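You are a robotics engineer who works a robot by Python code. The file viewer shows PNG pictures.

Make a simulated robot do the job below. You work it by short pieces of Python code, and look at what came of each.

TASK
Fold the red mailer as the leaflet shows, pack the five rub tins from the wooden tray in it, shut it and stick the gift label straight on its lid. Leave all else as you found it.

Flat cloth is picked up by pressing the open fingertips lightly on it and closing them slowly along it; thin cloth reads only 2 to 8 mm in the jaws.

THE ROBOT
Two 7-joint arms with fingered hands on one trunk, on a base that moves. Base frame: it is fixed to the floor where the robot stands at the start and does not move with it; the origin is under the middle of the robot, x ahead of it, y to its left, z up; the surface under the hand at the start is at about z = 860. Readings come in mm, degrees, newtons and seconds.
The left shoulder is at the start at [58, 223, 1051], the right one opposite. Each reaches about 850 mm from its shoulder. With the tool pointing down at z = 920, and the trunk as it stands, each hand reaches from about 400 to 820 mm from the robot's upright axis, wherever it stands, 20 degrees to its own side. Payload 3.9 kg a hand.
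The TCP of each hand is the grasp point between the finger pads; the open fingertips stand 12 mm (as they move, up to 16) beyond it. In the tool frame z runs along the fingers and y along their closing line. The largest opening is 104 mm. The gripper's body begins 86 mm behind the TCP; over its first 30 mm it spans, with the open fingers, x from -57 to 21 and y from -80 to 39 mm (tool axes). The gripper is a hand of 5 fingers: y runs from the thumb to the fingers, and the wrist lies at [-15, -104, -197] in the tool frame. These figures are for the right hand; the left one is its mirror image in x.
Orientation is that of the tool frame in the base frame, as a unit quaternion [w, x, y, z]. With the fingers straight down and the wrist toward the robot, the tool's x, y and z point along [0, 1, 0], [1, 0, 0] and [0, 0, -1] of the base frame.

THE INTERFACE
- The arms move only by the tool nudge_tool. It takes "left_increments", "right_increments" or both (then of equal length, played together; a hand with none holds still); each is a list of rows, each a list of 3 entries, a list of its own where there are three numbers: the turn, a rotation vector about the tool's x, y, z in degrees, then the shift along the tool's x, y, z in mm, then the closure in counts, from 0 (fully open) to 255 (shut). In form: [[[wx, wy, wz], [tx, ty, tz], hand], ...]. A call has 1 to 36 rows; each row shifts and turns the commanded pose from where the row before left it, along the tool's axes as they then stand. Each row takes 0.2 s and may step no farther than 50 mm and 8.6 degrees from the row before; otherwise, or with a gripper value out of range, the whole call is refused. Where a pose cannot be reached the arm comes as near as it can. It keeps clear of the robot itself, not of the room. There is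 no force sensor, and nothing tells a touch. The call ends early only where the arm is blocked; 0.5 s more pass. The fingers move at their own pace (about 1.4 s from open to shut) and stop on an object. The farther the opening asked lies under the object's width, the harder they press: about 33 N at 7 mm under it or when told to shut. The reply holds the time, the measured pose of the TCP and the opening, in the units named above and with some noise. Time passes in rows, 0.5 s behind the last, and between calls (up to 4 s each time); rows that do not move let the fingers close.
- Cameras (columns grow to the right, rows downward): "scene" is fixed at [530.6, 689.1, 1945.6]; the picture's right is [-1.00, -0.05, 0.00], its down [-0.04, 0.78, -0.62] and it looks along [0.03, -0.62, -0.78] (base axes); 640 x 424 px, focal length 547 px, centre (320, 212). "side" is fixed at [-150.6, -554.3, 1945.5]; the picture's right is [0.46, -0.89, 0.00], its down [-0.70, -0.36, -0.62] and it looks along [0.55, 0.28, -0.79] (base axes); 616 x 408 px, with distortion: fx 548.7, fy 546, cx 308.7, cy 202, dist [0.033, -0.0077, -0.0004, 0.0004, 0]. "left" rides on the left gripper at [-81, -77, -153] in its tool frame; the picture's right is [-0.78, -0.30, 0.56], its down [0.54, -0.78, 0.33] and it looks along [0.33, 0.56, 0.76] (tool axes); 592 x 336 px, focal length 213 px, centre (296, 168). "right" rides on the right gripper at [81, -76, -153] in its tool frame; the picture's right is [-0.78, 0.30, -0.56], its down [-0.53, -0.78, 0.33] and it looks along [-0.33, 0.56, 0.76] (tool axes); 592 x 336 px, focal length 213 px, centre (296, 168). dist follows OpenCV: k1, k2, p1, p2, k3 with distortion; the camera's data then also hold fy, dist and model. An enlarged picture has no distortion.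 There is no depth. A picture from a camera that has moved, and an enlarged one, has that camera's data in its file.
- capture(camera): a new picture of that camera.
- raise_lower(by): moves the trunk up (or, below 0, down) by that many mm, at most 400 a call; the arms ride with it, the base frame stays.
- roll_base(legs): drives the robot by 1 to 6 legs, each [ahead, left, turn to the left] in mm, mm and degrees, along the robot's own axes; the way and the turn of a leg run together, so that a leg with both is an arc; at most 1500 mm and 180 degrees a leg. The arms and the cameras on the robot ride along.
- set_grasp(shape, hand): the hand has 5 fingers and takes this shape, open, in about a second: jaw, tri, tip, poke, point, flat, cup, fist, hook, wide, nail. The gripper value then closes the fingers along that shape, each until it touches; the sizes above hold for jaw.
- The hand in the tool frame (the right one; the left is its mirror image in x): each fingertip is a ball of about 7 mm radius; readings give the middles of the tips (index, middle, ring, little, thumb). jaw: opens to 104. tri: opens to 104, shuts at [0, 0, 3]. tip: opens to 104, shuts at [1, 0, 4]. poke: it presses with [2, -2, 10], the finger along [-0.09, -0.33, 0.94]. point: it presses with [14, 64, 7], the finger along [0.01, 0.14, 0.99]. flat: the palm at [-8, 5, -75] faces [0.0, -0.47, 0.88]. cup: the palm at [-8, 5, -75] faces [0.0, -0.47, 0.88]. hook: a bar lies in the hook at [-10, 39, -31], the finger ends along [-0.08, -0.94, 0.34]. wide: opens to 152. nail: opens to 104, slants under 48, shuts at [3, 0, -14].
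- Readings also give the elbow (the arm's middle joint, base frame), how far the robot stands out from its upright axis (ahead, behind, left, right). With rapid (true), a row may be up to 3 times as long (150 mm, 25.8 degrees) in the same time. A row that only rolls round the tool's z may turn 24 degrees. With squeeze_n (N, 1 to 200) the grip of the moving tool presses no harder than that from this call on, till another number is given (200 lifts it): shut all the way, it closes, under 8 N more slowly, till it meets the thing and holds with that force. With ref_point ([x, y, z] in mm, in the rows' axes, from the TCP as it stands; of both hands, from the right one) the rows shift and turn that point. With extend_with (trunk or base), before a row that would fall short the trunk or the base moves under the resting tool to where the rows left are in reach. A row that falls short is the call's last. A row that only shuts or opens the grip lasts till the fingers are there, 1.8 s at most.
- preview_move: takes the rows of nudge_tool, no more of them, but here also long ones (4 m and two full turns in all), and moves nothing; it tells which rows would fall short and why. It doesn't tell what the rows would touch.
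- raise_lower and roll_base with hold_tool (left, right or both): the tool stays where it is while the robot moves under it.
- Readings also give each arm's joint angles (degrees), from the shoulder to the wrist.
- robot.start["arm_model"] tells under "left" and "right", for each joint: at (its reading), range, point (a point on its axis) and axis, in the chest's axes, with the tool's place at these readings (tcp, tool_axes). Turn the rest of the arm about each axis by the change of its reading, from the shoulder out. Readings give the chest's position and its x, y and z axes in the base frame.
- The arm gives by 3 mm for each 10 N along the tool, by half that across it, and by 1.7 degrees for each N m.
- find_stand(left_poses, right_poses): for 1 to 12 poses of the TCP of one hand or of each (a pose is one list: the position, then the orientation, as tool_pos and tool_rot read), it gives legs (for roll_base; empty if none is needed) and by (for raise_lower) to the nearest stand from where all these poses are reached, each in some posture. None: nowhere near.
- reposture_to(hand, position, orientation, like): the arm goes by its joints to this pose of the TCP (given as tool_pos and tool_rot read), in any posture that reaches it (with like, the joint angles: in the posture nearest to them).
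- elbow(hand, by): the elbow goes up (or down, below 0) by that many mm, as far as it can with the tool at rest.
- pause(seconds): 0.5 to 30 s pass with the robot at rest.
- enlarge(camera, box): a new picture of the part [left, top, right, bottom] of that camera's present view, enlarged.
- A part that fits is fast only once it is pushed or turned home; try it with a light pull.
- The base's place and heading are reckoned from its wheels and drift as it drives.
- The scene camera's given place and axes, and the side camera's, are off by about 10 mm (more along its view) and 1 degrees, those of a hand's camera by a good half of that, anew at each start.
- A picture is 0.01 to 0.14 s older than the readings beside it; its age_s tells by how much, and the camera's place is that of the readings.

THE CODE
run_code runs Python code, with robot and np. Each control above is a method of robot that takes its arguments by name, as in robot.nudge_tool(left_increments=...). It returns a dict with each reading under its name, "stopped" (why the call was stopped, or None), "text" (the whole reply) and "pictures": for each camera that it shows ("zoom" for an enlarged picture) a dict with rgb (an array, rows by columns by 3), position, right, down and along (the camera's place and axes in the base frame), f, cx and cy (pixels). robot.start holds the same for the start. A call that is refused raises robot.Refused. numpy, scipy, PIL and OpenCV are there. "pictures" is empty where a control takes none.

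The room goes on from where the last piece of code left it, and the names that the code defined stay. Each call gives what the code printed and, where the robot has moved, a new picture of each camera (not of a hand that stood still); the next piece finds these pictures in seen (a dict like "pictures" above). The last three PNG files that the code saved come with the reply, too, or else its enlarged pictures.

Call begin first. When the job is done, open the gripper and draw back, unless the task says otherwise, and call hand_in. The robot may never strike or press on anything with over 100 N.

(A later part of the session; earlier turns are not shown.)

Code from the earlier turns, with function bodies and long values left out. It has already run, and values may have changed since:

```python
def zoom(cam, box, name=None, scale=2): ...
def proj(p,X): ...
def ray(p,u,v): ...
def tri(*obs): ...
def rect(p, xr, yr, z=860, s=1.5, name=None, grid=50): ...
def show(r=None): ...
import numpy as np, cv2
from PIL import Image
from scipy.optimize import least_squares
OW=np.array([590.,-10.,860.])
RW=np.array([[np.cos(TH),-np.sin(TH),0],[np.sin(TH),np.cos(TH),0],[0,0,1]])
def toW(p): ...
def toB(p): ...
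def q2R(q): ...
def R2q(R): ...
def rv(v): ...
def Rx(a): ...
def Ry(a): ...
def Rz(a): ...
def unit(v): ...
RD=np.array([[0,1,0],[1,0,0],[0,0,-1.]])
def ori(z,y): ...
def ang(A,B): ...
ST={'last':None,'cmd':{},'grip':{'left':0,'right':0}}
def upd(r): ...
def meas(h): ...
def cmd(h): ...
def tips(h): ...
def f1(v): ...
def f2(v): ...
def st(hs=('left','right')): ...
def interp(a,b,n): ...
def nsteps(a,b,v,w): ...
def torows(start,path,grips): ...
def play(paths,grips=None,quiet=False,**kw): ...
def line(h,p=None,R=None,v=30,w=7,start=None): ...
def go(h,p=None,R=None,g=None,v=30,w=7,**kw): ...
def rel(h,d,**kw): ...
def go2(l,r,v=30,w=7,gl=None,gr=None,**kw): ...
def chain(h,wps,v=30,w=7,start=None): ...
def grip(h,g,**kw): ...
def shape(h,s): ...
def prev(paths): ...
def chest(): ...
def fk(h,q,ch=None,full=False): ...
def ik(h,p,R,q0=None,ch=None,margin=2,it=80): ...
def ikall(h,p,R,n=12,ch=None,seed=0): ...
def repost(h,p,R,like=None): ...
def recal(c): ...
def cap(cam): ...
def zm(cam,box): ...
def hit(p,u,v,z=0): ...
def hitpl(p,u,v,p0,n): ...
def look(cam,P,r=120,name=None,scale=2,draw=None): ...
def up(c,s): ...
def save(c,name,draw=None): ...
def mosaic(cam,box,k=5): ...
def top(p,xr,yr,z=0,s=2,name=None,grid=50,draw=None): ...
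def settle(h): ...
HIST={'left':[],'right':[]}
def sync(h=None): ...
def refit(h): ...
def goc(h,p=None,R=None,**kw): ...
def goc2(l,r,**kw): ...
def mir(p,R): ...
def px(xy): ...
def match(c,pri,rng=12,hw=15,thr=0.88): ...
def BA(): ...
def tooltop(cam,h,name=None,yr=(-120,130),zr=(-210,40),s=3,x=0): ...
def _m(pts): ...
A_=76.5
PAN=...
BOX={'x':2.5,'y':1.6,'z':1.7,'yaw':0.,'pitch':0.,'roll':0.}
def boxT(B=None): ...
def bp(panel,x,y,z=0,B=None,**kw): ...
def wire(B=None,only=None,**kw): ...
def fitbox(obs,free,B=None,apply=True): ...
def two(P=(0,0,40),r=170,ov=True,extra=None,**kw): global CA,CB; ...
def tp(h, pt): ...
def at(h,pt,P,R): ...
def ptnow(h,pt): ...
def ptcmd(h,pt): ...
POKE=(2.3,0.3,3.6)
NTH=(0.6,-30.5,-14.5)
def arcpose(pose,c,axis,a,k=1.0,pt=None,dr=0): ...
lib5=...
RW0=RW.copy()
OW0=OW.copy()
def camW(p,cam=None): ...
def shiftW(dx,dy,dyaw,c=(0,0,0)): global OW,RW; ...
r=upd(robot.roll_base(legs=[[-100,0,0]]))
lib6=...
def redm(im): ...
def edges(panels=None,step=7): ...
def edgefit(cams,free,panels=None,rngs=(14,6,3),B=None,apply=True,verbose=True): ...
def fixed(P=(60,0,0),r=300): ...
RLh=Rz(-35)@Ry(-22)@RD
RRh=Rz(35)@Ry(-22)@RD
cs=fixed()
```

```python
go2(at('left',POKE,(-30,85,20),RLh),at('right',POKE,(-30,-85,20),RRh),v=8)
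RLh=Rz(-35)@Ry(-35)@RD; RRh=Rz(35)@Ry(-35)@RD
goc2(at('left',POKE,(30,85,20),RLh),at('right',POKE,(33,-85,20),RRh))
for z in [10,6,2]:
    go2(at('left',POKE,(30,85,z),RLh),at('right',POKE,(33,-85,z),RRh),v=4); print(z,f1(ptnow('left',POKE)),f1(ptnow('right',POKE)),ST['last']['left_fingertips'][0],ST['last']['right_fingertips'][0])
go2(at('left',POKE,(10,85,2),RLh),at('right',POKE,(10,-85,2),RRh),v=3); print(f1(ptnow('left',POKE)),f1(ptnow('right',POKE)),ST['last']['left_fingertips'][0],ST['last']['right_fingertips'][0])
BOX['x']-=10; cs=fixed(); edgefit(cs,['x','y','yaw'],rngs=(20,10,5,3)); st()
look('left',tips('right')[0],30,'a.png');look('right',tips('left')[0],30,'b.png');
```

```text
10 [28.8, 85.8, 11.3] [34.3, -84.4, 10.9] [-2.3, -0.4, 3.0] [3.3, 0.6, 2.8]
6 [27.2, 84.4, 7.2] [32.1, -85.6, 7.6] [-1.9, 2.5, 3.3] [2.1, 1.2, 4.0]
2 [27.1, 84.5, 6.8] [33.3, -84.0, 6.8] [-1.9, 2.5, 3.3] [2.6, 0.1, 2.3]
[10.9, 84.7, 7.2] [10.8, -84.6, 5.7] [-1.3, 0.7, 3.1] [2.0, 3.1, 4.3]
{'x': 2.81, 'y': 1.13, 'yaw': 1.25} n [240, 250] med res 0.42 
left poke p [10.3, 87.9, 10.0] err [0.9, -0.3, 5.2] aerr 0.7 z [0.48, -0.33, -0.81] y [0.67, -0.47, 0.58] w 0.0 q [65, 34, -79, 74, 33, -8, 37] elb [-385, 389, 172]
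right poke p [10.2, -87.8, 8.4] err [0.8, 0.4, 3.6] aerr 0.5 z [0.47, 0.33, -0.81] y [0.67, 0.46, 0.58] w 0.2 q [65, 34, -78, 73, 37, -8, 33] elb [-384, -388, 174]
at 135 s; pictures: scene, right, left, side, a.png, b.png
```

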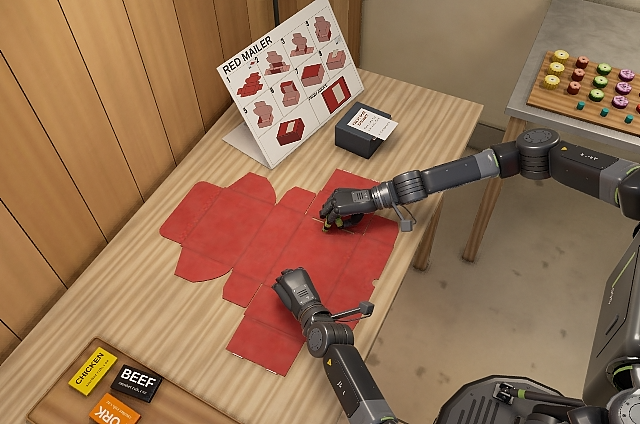

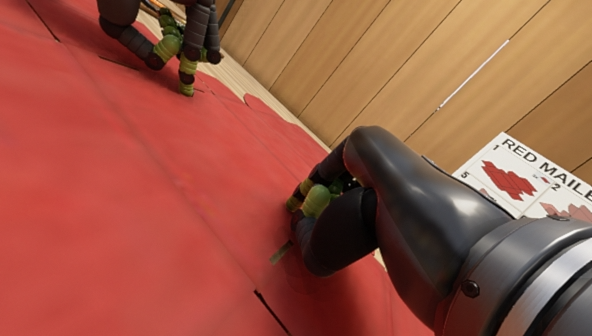

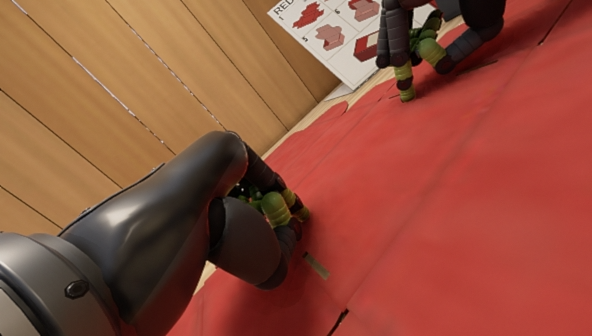

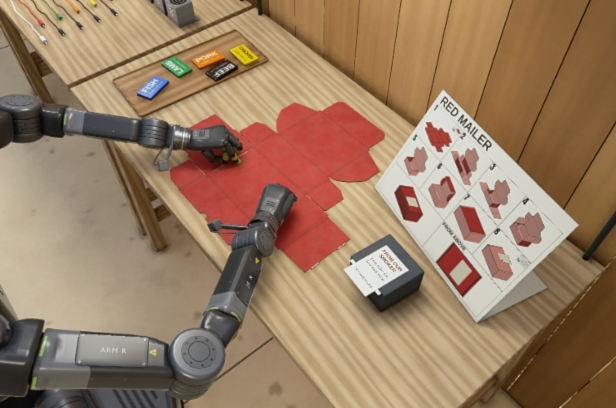

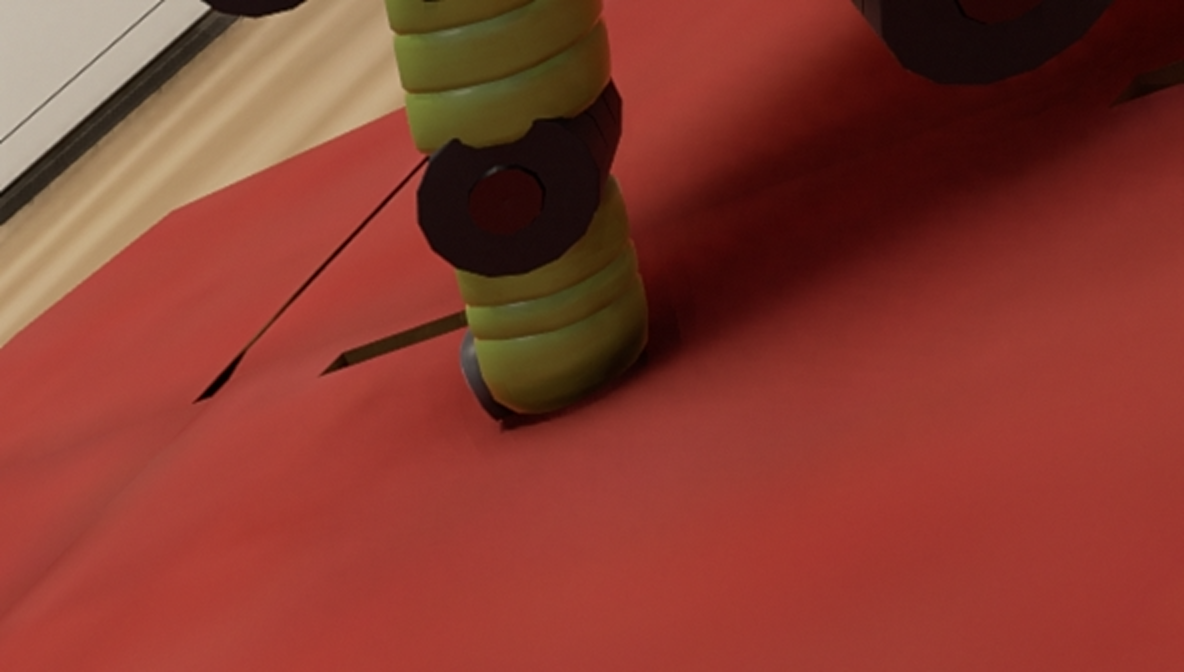

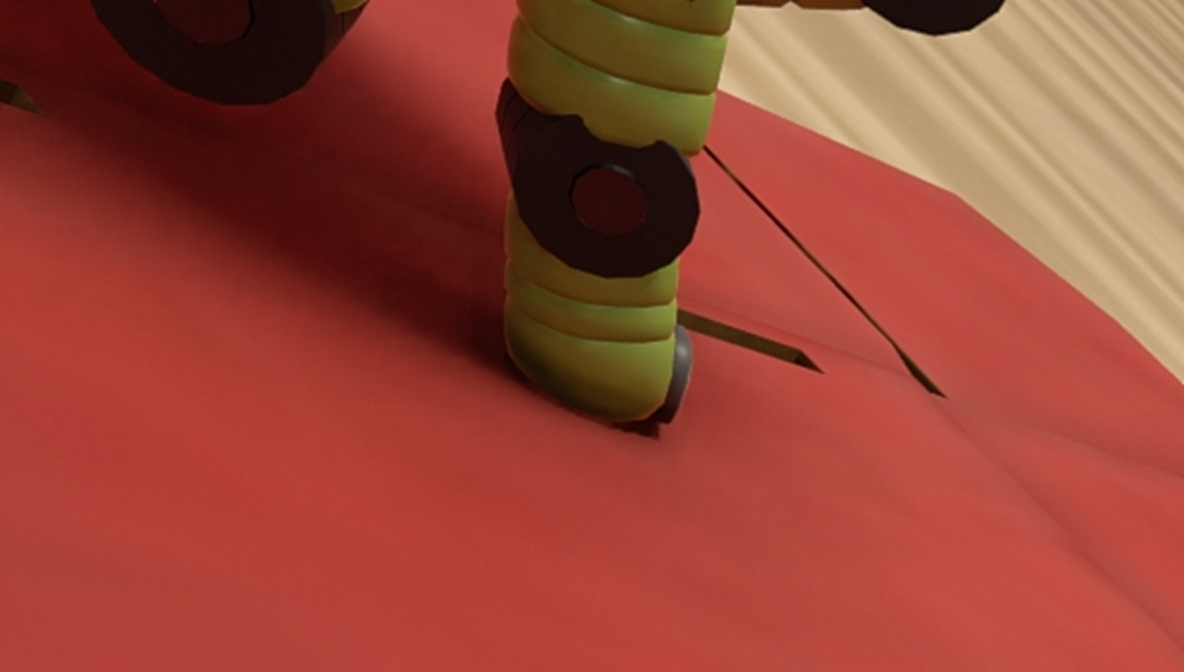

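```python
go2(at('left',POKE,(10,85,25),RLh),at('right',POKE,(10,-85,25),RRh),v=8)
NIX=(0.5,29.9,-14.5)
RLn=Rz(-5)@Ry(5)@RD; RRn=Rz(5)@Ry(5)@RD
go2(at('left',NIX,(60,200,70),RLn),at('right',NIX,(60,-200,70),RRn))
shape('left','nail'); shape('right','nail'); play({'left':[cmd('left')],'right':[cmd('right')]},{'left':145,'right':145})
goc2(at('left',NIX,(88,235,20),RLn),at('right',NIX,(98,-235,20),RRn)); st(); print(ST['last']['left_fingertips'],ST['last']['right_fingertips'])
for z in [11,8,7]:
    go2(at('left',NIX,(88,235,z),RLn),at('right',NIX,(98,-235,z),RRn),v=4); print(z,f1(ptnow('left',NIX)),f1(ptnow('right',NIX)))
go2(at('left',NIX,(50,235,7),RLn),at('right',NIX,(55,-235,7),RRn),v=4); print(f1(ptnow('left',NIX)),f1(ptnow('right',NIX)))
BOX['x']-=20; cs=fixed(); edgefit(cs,['x','y','yaw'],rngs=(25,10,5,3)); st()
look('left',tips('left')[0],40,'a.png');look('right',tips('right')[0],40,'b.png');
```

```text
left nail p [57.0, 238.2, 7.9] err [-0.1, -0.0, -0.1] aerr 0.1 z [-0.09, 0.01, -1.0] y [0.99, -0.09, -0.09] w 43.9 q [85, 20, -91, 34, 83, -50, 12] elb [-327, 313, 261]
right nail p [67.8, -239.4, 7.6] err [0.4, -0.7, -0.4] aerr 0.1 z [-0.09, -0.01, -1.0] y [0.99, 0.09, -0.09] w 43.2 q [83, 15, -82, 24, 79, -52, 5] elb [-325, -292, 253]
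[[-1.5, 29.3, -13.1], [8.9, -3.9, -46.6], [25.3, -7.2, -55.4], [36.0, -8.2, -61.3], [-1.1, -30.9, -14.0]] [[1.3, 28.6, -14.2], [-8.6, -4.0, -45.8], [-25.0, -7.0, -55.4], [-35.7, -8.1, -62.2], [2.0, -29.9, -14.0]]
11 [89.6, 234.6, 9.9] [97.2, -234.9, 12.1]
8 [87.8, 234.6, 8.8] [98.5, -235.0, 9.5]
7 [88.0, 234.2, 7.4] [98.9, -234.3, 8.0]
[50.1, 233.5, 8.0] [57.9, -235.0, 7.7]
{'x': -24.48, 'y': 2.32, 'yaw': 0.48} n [232, 228] med res 0.43 
left nail p [19.3, 236.7, -3.9] err [0.2, -1.5, 0.9] aerr 0.3 z [-0.08, 0.01, -1.0] y [0.99, -0.09, -0.08] w 43.8 q [85, 30, -96, 54, 76, -49, 26] elb [-346, 366, 263]
right nail p [27.0, -238.2, -4.1] err [2.9, 0.0, 0.7] aerr 0.1 z [-0.09, -0.01, -1.0] y [0.99, 0.09, -0.09] w 42.9 q [83, 28, -90, 51, 74, -51, 23] elb [-343, -360, 253]
at 151 s; pictures: scene, right, left, side, a.png, b.png
```

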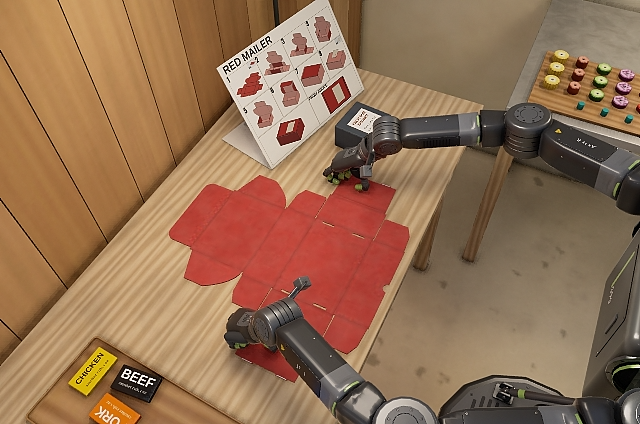

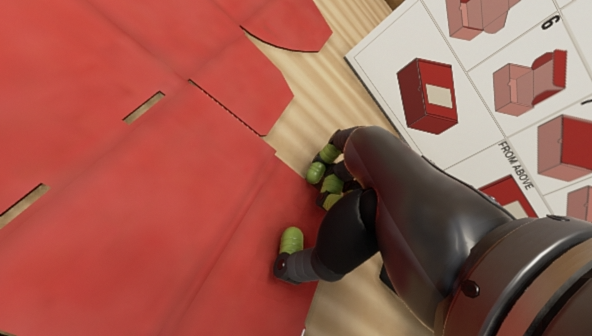

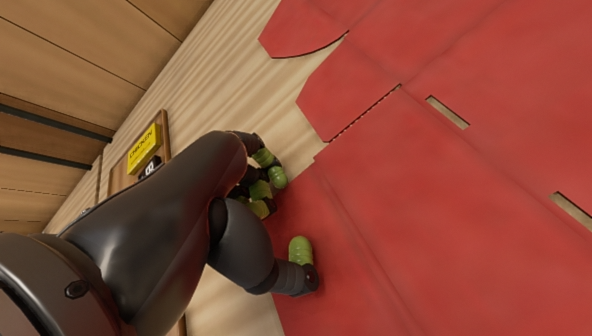

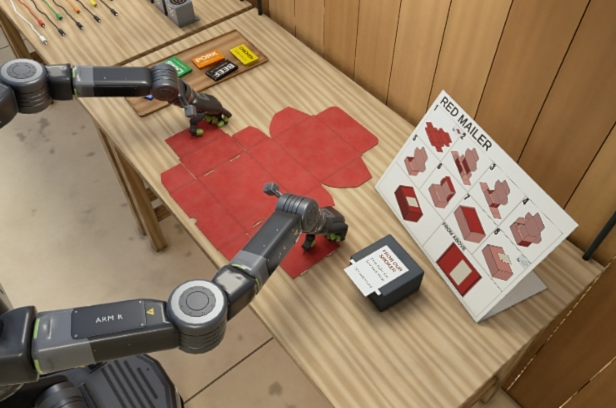

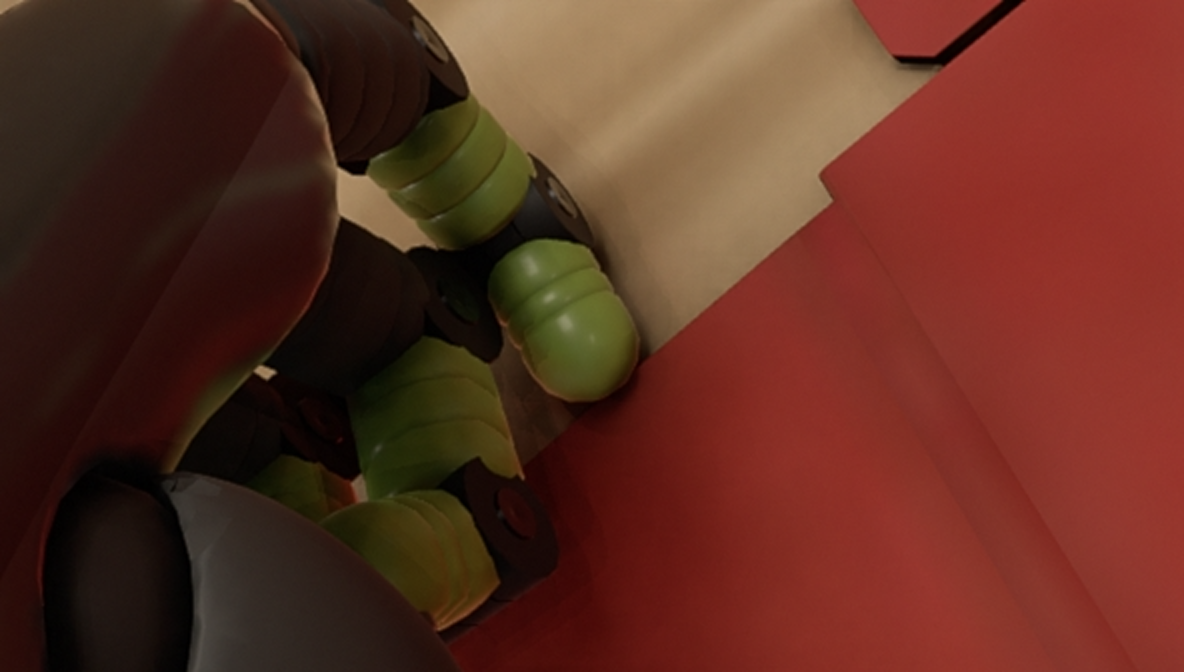

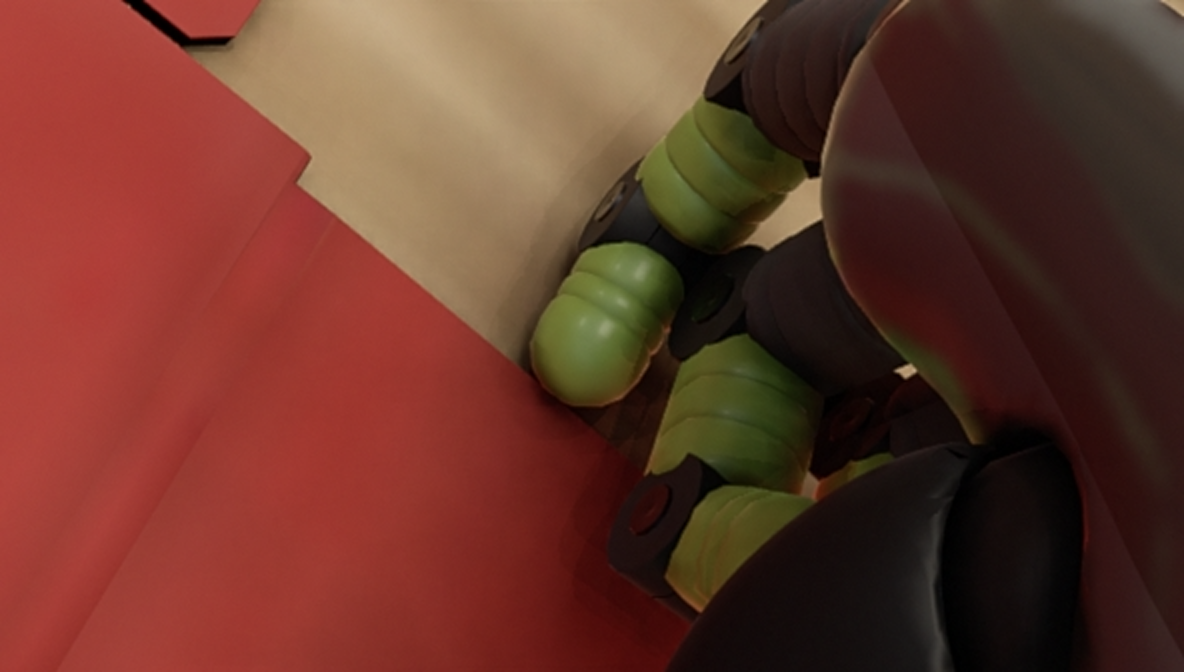

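```python
go2(at('left',NIX,(-77,235,7),RLn),at('right',NIX,(-77,-235,7),RRn),v=6); print(f1(ptnow('left',NIX)),f1(ptnow('right',NIX)))
go2(at('left',NIX,(-70,235,8),RLn),at('right',NIX,(-70,-235,8),RRn),v=4)
go2(at('left',NIX,(-70,235,60),RLn),at('right',NIX,(-70,-235,60),RRn),v=15)
go2(at('left',NIX,(-150,400,120),RLn),at('right',NIX,(-200,-380,140),RRn)); refit('left'); refit('right')
BOX['x']=-155; cs=fixed((-100,0,0)); edgefit(cs,['x','y','yaw'],rngs=(25,10,5,3)); edgefit(cs,['x','y','yaw','front'],rngs=(5,3));st()
two((-150,0,0),220)
```

```text
[-76.0, 234.1, 8.0] [-77.5, -234.9, 9.8]
{'x': -153.68, 'y': 3.66, 'yaw': -0.46} n [268, 240] med res 0.39 
{'x': -153.82, 'y': 3.67, 'yaw': -0.46, 'front': 1.99} n [267, 240] med res 0.39 
left nail p [-182.8, 403.4, 107.0] err [-1.2, 0.3, -0.4] aerr 0.1 z [-0.08, 0.01, -1.0] y [0.99, -0.09, -0.08] w 44.5 q [96, 78, -93, 103, 79, -61, 24] elb [-551, 538, 310]
right nail p [-231.1, -386.3, 128.2] err [-0.3, -2.2, 0.1] aerr 0.1 z [-0.09, -0.01, -1.0] y [0.99, 0.09, -0.09] w 44.0 q [92, 84, -84, 115, 78, -67, 28] elb [-583, -547, 308]
at 161 s; pictures: scene, right, left, side, a.png, b.png
```

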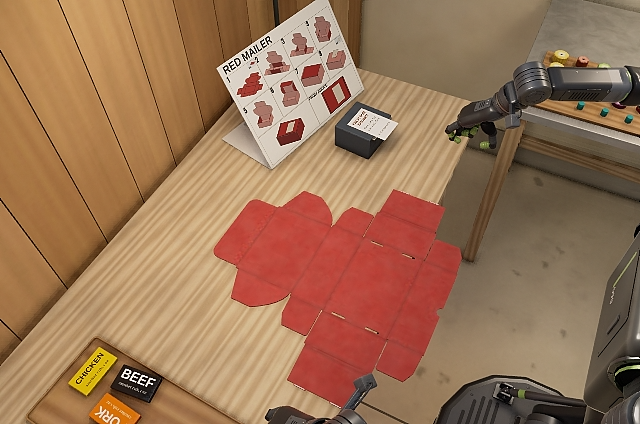

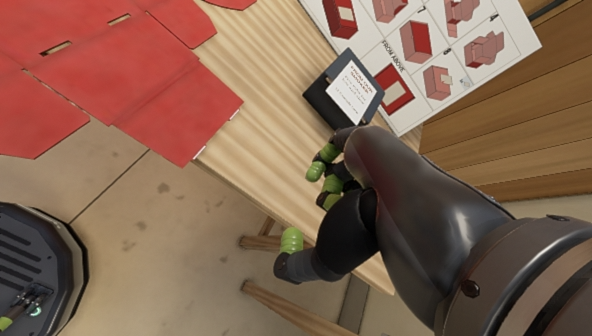

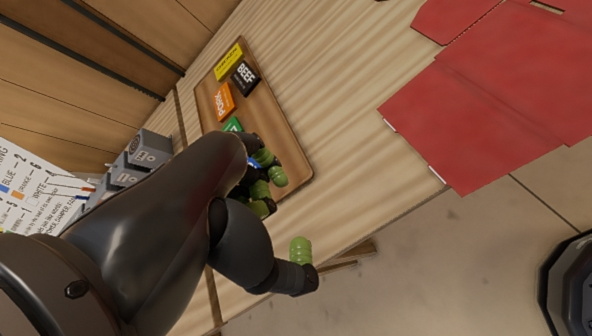

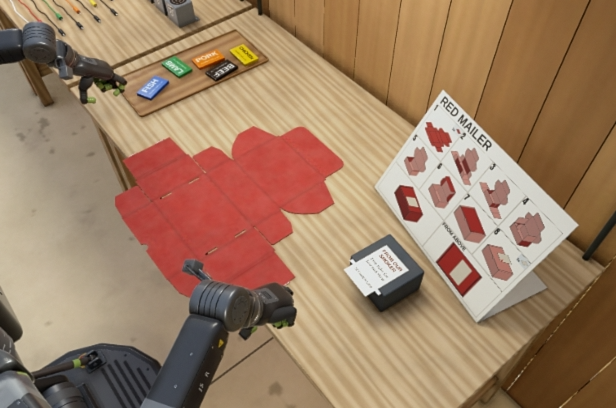

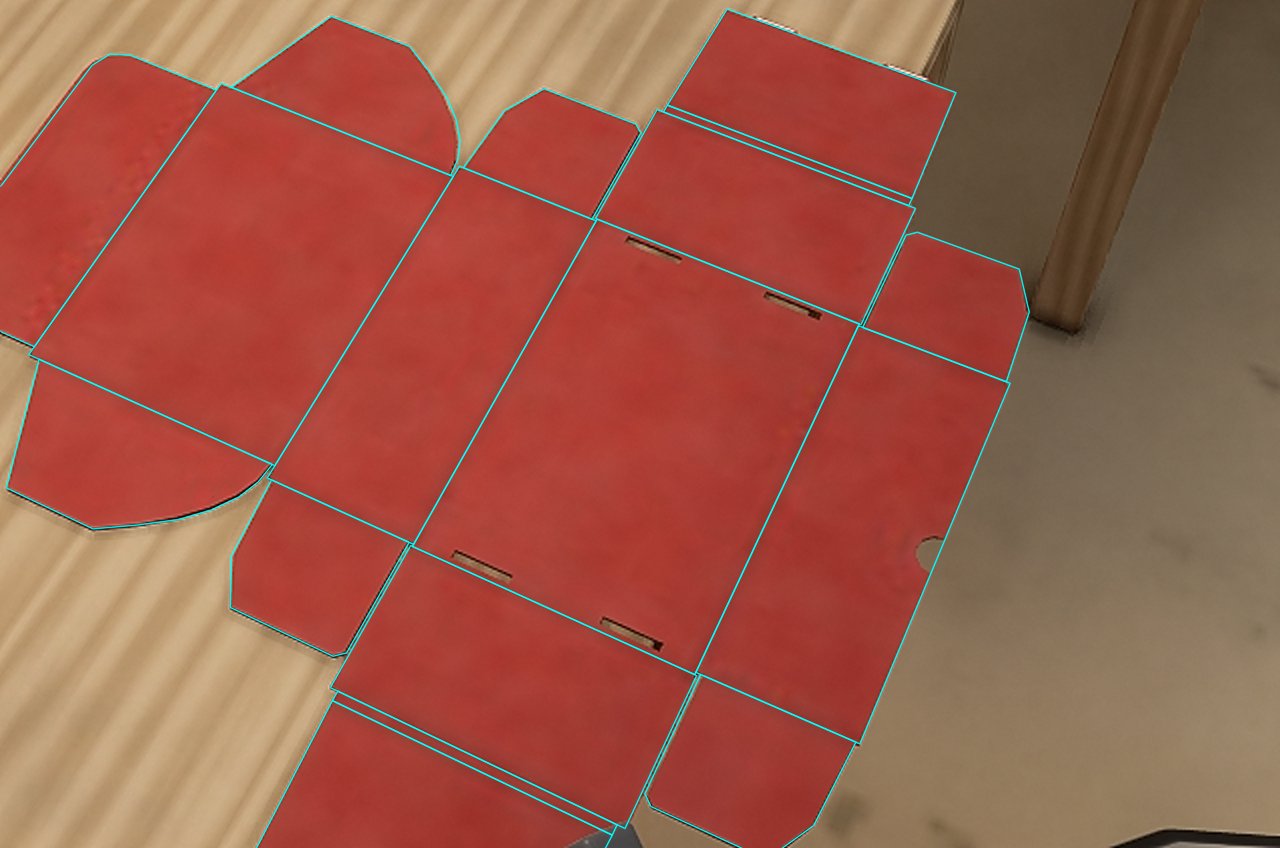

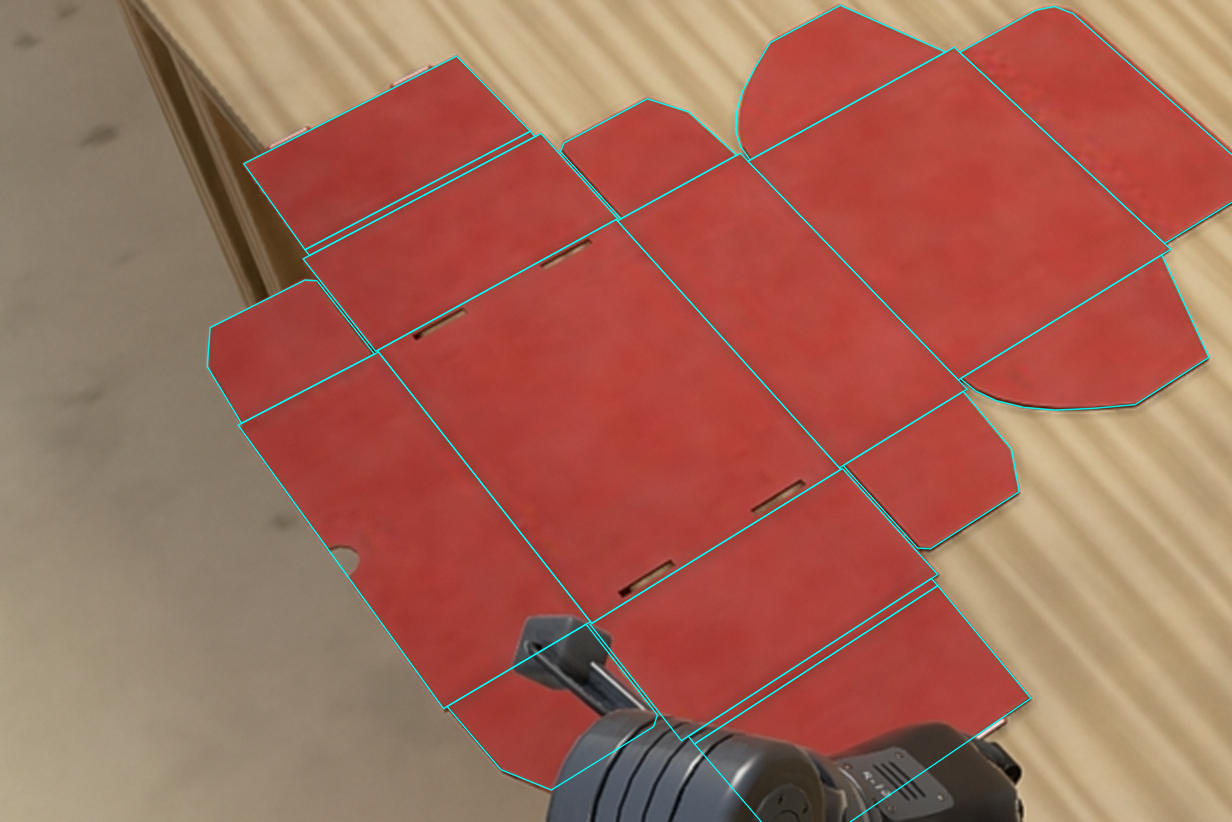

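```python
lib7=r'''
MCP={'i':(8,31,-79),'m':(-10,35,-77),'r':(-28,31,-79),'l':(-45,24,-84),'t':(8,-27,-95)}
CURL={'m':[(-10,31,-29),(-10,2,-30),(-9,-4,-47)],'r':[(-27,27,-32),(-26,-1,-38),(-25,-7,-55)],'l':[(-43,20,-38),(-40,-3,-45),(-37,-8,-61)]}
J0={'i':[(6,43,-35),(6,52,-11),(6,58,3)],'m':[(-10,61,-40),(-10,63,-11),(-10,59,4)],'r':[(-28,56,-42),(-28,61,-15),(-28,59,-1)],'l':[(-44,45,-50),(-43,54,-32),(-43,57,-19)],'t':[(4,-42,-50),(2,-53,-17),(0,-59,2.5)]}
J1={'i':[(6,14,-34),(6,7,-11),(6,6,4)],'m':[(-11,33,-29),(-11,17,-4),(-12,5,4)],'r':[(-28,30,-32),(-28,17,-8),(-27,6,0)],'l':[(-44,22,-42),(-43,14,-24),(-43,8,-12)],'t':[(4,-31,-47),(2,-19,-15),(0,-7,3)]}
def _lerp(a,b,t): return {k:np.array(a[k],float)*(1-t)+np.array(b[k],float)*t for k in a}
def fingers(s,g):
    if s=='jaw': return _lerp(J0,J1,g/255)
    if s=='tip': d=_lerp(J0,J1,g/255); d.update(CURL); d['i']=d['i']-np.array([[1,0,0],[3,0,0],[4.5,0,0]]); return d
    if s=='nail':
        d=_lerp({'i':[(3,57,-42),(2,45,-19),(0.3,30.4,-14)],'t':[(8,-48,-52),(8,-53,-21),(1,-31,-14.3)]},{'i':[(5,37,-33),(4,20,-13),(4,5,-13)],'t':[(8,-41,-49),(8,-30,-20),(1,-7,-14)]},(g-140)/115); d.update(CURL); return d
    if s=='poke': return dict(CURL,i=[(5,19,-34),(3,9,-9),(2.3,0.5,3.5)],t=[(8,-42,-50),(12,-19,-24),(8,-2,-40)])
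    if s=='point': return dict(CURL,i=[(11,46,-36),(12,55,-12),(13.4,62.5,0.5)],t=[(20,-12,-56),(25,14,-35),(19,34,-27)])
    if s=='flat': return {'i':[(10,64,-52),(11,83,-35),(12,95,-23)],'m':[(-10,70,-47),(-10,90,-27),(-10,101,-14)],'r':[(-30,62,-48),(-31,80,-29),(-32,90,-16)],'l':[(-48,48,-56),(-51,61,-41),(-53,70,-30)],'t':[(30,5,-70),(40,33,-56),(45,53,-46)]}
def spheres(h,pose,s,g):
    F=fingers(s,g); P=[];Rr=[];N=[]
    def cap_(a,b,r,n):
        a=np.array(a,float);b=np.array(b,float);m=max(2,int(np.linalg.norm(b-a)/min(r*0.6,8))+1)
        for t in np.linspace(0,1,m): P.append(a+(b-a)*t);Rr.append(r);N.append(n)
    for k,c in F.items():
        cap_(MCP[k],c[0],13 if k=='t' else 8.5,k+'1'); cap_(c[0],c[1],8.5 if k=='t' else 8,k+'2'); cap_(c[1],c[2],7.2,k+'3')
    for x in(8,-9,-25,-42): cap_((x,-48,-116),(x,22,-84),15,'palm')
    cap_((-15,-62,-141),(-15,-80,-165),38,'wr'); cap_((-25,-104,-197),(-5,-104,-197),48,'wr')
    cap_((84,-82,-161),(85,-83,-162),22,'cam'); cap_((84,-82,-161),(20,-95,-180),8,'cam')
    P=np.array(P)
    if h=='left': P=P*[-1,1,1]
    return pose[0]+P@pose[1].T,np.array(Rr),np.array(N)
def polyd(Q,pl):
    pl=np.array(pl,float); d=np.full(len(Q),1e9); ins=np.zeros(len(Q),bool)
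    for i in range(len(pl)):
        a,b=pl[i],pl[(i+1)%len(pl)]; t=np.clip(((Q[:,:2]-a)@(b-a))/((b-a)@(b-a)),0,1); d=np.minimum(d,np.linalg.norm(Q[:,:2]-a-t[:,None]*(b-a),axis=1))
        if a[1]!=b[1]: ins^=((a[1]>Q[:,1])!=(b[1]>Q[:,1]))&(Q[:,0]<(b[0]-a[0])*(Q[:,1]-a[1])/(b[1]-a[1])+a[0])
    d[ins]=0; return np.hypot(d,Q[:,2]+0.85)-0.85
TEDGE=-206
def clear(h,pose,s=None,g=None,B=None,other=None,thr=6,skip=(),**kw):
    s=s or ST['last'][h+'_shape']; g=ST['grip'][h] if g is None else g
    B=dict(B or BOX); B.update(kw); P,r,N=spheres(h,pose,s,g); out={}
    for k,(R,t) in boxT(B).items():
        d=polyd((P-t)@R,PAN[k][3])-r
        for n in set(N[d<thr]): out[k+':'+n]=round(float(d[N==n].min()),1)
    d=np.where(P[:,2]>0,np.hypot(np.maximum(TEDGE-P[:,0],0),P[:,2]),TEDGE-P[:,0])-r
    for n in set(N[d<thr]): out['table:'+n]=round(float(d[N==n].min()),1)
    if other is not None:
        oh='left' if h=='right' else 'right'; P2,r2,N2=spheres(oh,*other); D=np.linalg.norm(P[:,None]-P2[None],axis=2)-r[:,None]-r2[None]
        i,j=np.unravel_index(D.argmin(),D.shape)
        if D[i,j]<30: out['other:'+N[i]+'-'+N2[j]]=round(float(D[i,j]),1)
    return {k:v for k,v in sorted(out.items()) if not any(x in k for x in skip)}
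def ost(h): return (cmd(h),ST['last'][h+'_shape'],ST['grip'][h])
def draw3(hands,B=None,name='c.png',c=None,s=1.3,**kw):
    """three orthographic views for planning"""
    B=dict(B or BOX); B.update(kw); c=np.array([B['x'],B['y'],100]) if c is None else np.array(c); ims=[]
    for ax in [((0,-1,0),(-1,0,0)),((1,0,0),(0,0,-1)),((0,-1,0),(0,0,-1))]:
        A=np.array(ax,float); im=np.full((640,640,3),255,np.uint8); f=lambda P:np.round((np.atleast_2d(P)-c)@A.T*s+320).astype(np.int32)
        cv2.polylines(im,[f(np.array([[400,400,0],[TEDGE,400,0],[TEDGE,-400,0],[400,-400,0.]]))],False,(150,120,60),1)
        for h,pose,sh,g in hands:
            P,r,N=spheres(h,pose,sh,g)
            for u,rr,n in zip(f(P),r,N): cv2.circle(im,(int(u[0]),int(u[1])),int(rr*s),((0,160,0) if n[-1]=='3' else (90,90,200) if h=='left' else (120,120,120)),1)
        for w in wire(B): cv2.polylines(im,[f(w)],False,(220,0,0),2)
        ims.append(im)
    Image.fromarray(np.hstack(ims)).save(name)
def prevto(h,path): 
    t=prev({h:path}); return t.split('\n')[0][:400]
'''
open('lib7.py','w').write(lib7); exec(lib7)
BOX['front']=0
HL=(bp('base',22,95,10.2),Rz(-80)@RD)
def frontpose(a,r=73,y=-45):
    R=Rz(22)@Ry(np.interp(a,[0,60,90,140],[-27,-18,-10,5]))@RD
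    return at('right',NTH,bp('front',-A_-r,y,-9,front=a),R)
for a in [-8,0,20,45,70,90,110,130,145]:
    ps=frontpose(a); print(a,clear('right',ps,'nail',145,front=max(a,0),other=(HL,'tip',0)),clear('left',HL,'tip',0,front=max(a,0),skip=('base','table','outL')),[ (round(m),f1(e)) for m,q,e in ikall('right',*ps,n=3)[:1]])
print(ikall('left',*HL,n=4)[:1])
draw3([('left',HL,'tip',0),('right',frontpose(0),'nail',145),('right',frontpose(130),'nail',145)],front=130,s=1)
```

```text
-8 {'front:i3': 0.4, 'front:m2': 1.5, 'front:m3': 2.3} {} [(14, [-420.6, -410.6, 151.5])]
0 {'front:t3': 0.0} {} [(12, [-417.4, -410.9, 156.6])]
20 {'front:t3': -0.1} {} [(10, [-402.4, -408.8, 179.1])]
45 {'front:t3': -0.2} {} [(10, [-386.7, -406.4, 210.2])]
70 {'front:t3': -0.2} {} [(15, [-375.1, -402.4, 239.0])]
90 {'front:t3': -0.3} {} [(22, [-366.7, -395.0, 256.0])]
110 {'front:t3': -0.3} {} [(31, [-357.9, -382.6, 264.9])]
130 {'front:t3': -0.3} {} [(40, [-348.9, -366.0, 266.2])]
145 {'front:t3': -0.3} {} [(47, [-344.1, -354.7, 262.5])]
[(54.52526368295226, array([ 82.44400151,  34.89325383, -90.70278271,  77.79360833,
       109.47473632, -53.85255494, -46.88681788]), array([-365.13771336,  395.45092439,  253.60126937]))]
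at 161 s; pictures: c.png
```

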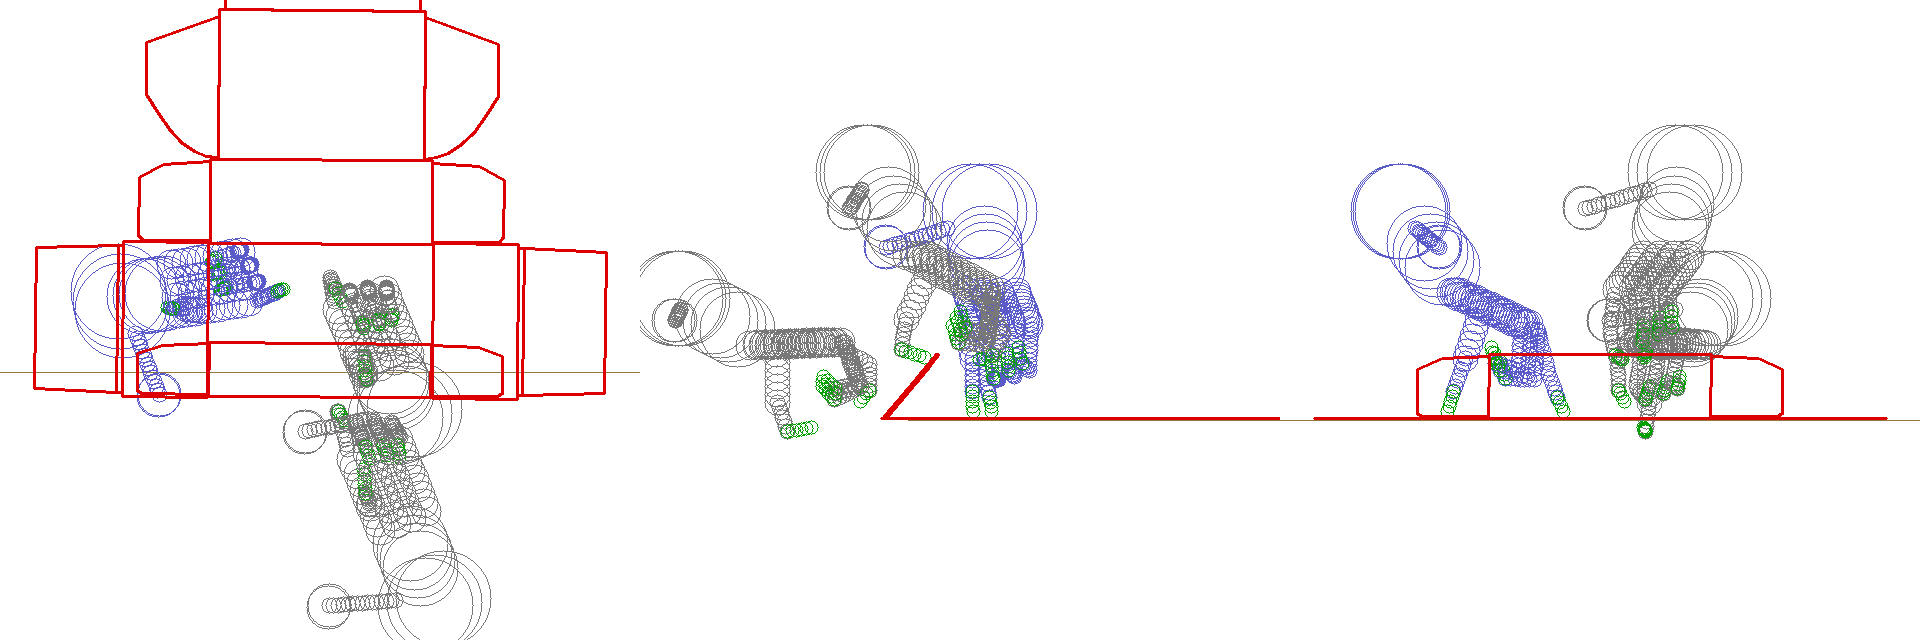

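```python
shape('left','tip')
goc('left',HL[0]+[0,0,50],HL[1]); goc('left',HL[0]+[0,0,8],HL[1],v=15)
for z in[12,10,8.5]:
    go('left',[HL[0][0],HL[0][1],z],v=4); print(z,f1(meas('left')[0]),f1(tips('left')[0]),f1(tips('left')[4]))
p0=frontpose(-3,r=102)
path=chain('right',[(p0[0]+[0,-120,130],Rz(22)@Ry(-10)@RD),(p0[0]+[0,0,60],p0[1])]); print(prevto('right',path))
play({'right':path}); refit('right'); goc('right',*p0,v=15); st('right')
go('right',*frontpose(-3),v=6)
play({'right':[frontpose(a) for a in np.arange(0,46,3)]}); st()
two((-170,0,20),200,front=45)
```

```text
12 [-130.7, 100.1, 11.5] [-121.2, 42.7, 9.5] [-140.5, 158.4, 9.1]
10 [-131.3, 98.6, 11.2] [-121.7, 41.2, 9.2] [-141.4, 158.4, 9.9]
8.5 [-131.5, 98.4, 10.9] [-121.9, 41.0, 9.0] [-141.6, 158.2, 9.5]
right hand would fall short: row 8, 9, 10, 11, 12, 13, 14 (row 8: joint 4 at its end (1 is at the shoulder); short by 17.0 mm and 2.0 degrees; another posture of the arm reaches the last pose; with extend_with the robot looks for a place from which the rows are in reach)
right nail p [-287.5, -191.2, 112.0] err [13.2, -161.4, 54.8] aerr 10.1 z [0.12, 0.05, -0.99] y [0.94, 0.32, 0.13] w 44.0 q [88, 73, -87, 144, 50, -64, 61] elb [-522, -529, 298]
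left tip p [-130.6, 96.6, 12.4] err [0.5, -1.9, 3.9] aerr 0.6 z [0.01, -0.01, -1.0] y [0.17, -0.99, 0.01] w 86.2 q [83, 36, -91, 79, 110, -53, -47] elb [-365, 397, 252]
right nail p [-247.5, -193.0, 94.0] err [9.8, -164.8, 50.1] aerr 10.1 z [0.21, 0.01, -0.98] y [0.92, 0.34, 0.2] w 44.0 q [88, 68, -93, 138, 40, -61, 62] elb [-501, -522, 285]
at 184 s; pictures: scene, right, left, side, a.png, b.png
```

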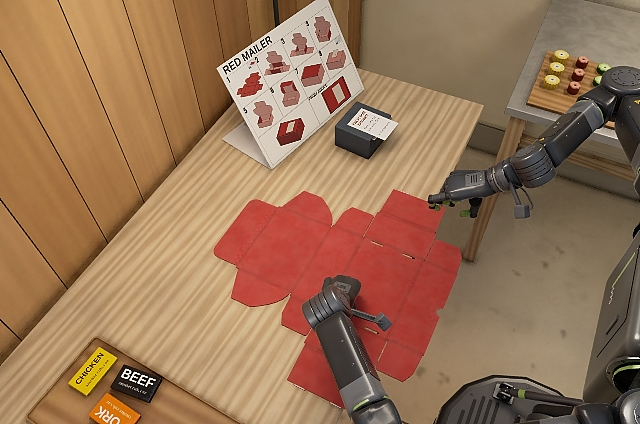

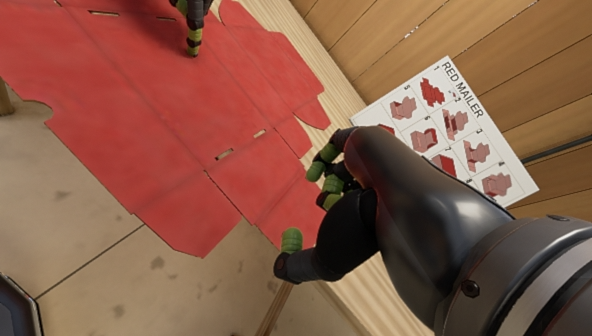

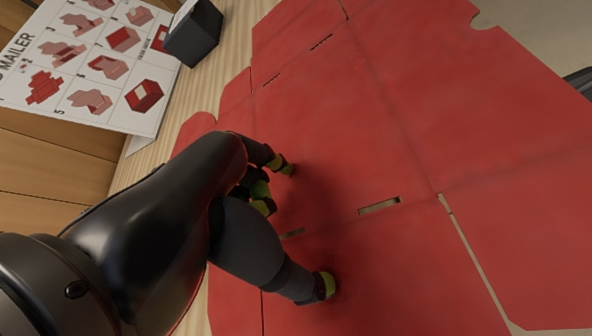

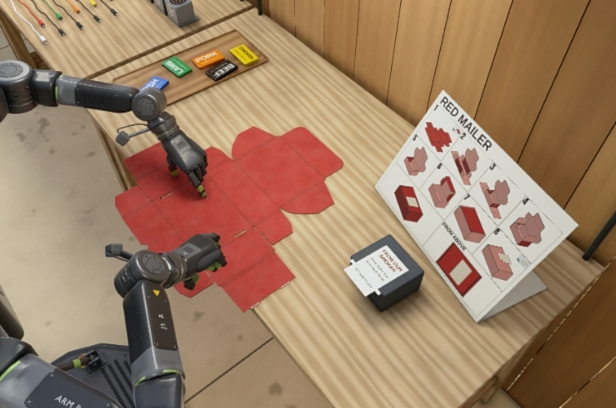

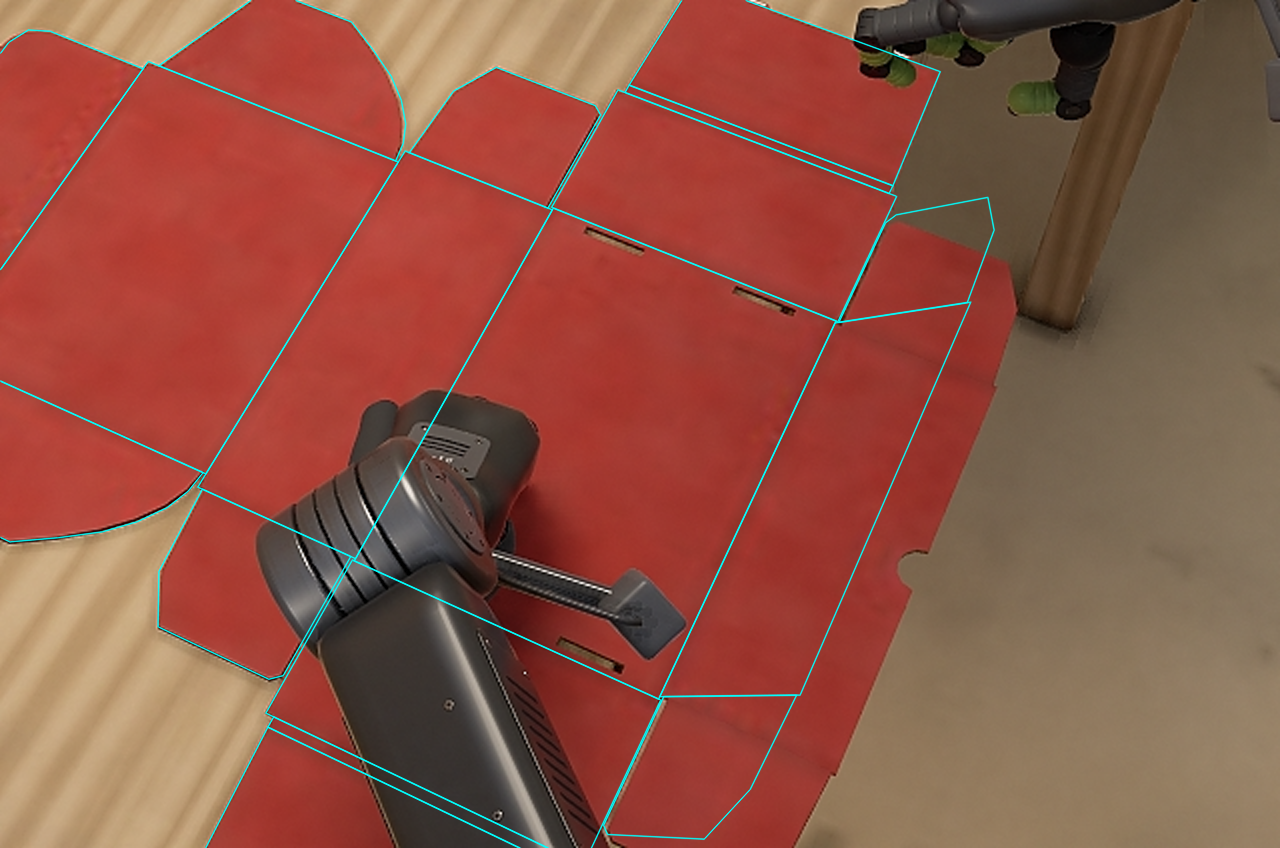

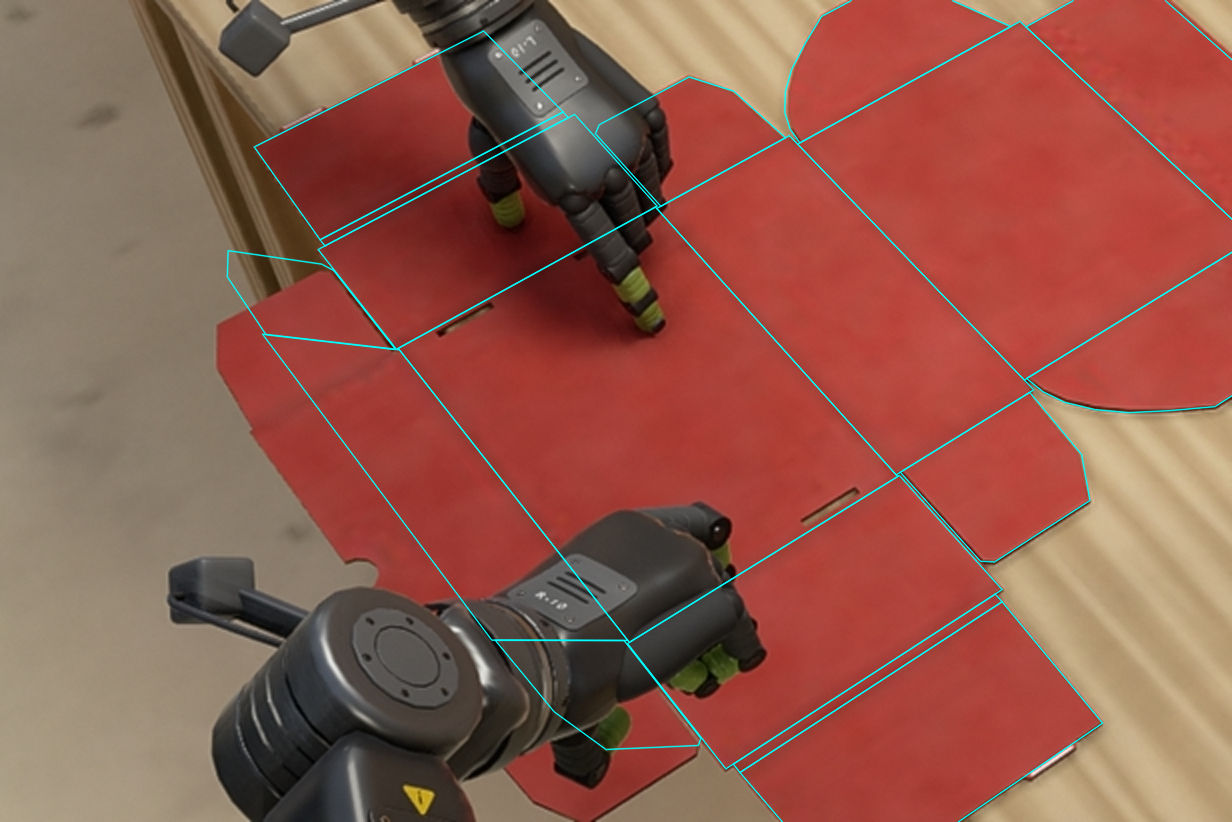

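```python
lib8=r'''
def play(paths,grips=None,tol=14,check=True,**kw):
    grips=grips or {}
    n=max(len(v) for v in paths.values())
    paths={h:list(v)+[v[-1]]*(n-len(v)) for h,v in paths.items()}
    G={}
    for h in paths:
        g=grips.get(h,ST['grip'][h]); G[h]=list(g)+[g[-1]]*(n-len(g)) if hasattr(g,'__len__') else [g]*n
    for i in range(0,n,36):
        a={h+'_increments':torows(cmd(h),paths[h][i:i+36],G[h][i:i+36]) for h in paths}
        if check:
            t=robot.preview_move(**a)['text']
            if 'every row is in reach' not in t: raise RuntimeError('PREVIEW: '+t.split('fingertips')[0])
        r=upd(robot.nudge_tool(**a,**kw))
        for h in paths:
            ST['cmd'][h]=paths[h][i:i+36][-1]; ST['grip'][h]=G[h][i:i+36][-1]
        bad=[h for h in paths if np.linalg.norm(meas(h)[0]-cmd(h)[0])>tol]
        extra=[l for l in r['text'].split('\n') if l.split(':')[0] not in r]
        if extra: print('NOTE',extra)
        if r['stopped'] or bad:
            print('STOPPED:',r['stopped'],bad); st(list(paths))
            for h in paths: sync(h)
            raise RuntimeError('stopped')
    return r
'''
open('lib8.py','w').write(lib8); exec(lib8)
sync('right')
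rel('left',[0,0,50],v=15); refit('left')
r=upd(robot.roll_base(legs=[[-70,0,0]])); sync(); print(r['robot x, y, heading'])
goc2((np.array([-150,200,130]),Rz(-30)@RD),(np.array([-230,-200,130]),Rz(22)@RD)); st()
cs=fixed((-100,0,0)); b=edgefit(cs,['x','y','yaw'])
for h in['left','right']: edgefit([up(cap(h),2)],['x','y','yaw'],apply=False)
```

```text
[-77.3, 291.9, -24.3]
left tip p [-150.0, 199.4, 132.4] err [0.0, -0.4, 1.7] aerr 0.2 z [0.01, -0.0, -1.0] y [0.87, -0.5, 0.01] w 97.3 q [100, 48, -97, 90, 86, -53, 15] elb [-473, 451, 330]
right nail p [-231.6, -202.3, 130.0] err [-0.9, -0.7, -0.0] aerr 0.2 z [-0.0, -0.01, -1.0] y [0.93, 0.37, -0.0] w 44.0 q [96, 57, -89, 112, 71, -62, 38] elb [-514, -486, 314]
{'x': -153.87, 'y': 3.6, 'yaw': -0.45} n [256, 244] med res 0.47 
{'x': -155.64, 'y': 2.46, 'yaw': -0.53} n [167] med res 0.58 
{'x': -152.9, 'y': 1.98, 'yaw': -0.47} n [181] med res 0.36
at 199 s; pictures: scene, right, left, side, 353_zoom.png, 355_zoom.png
```

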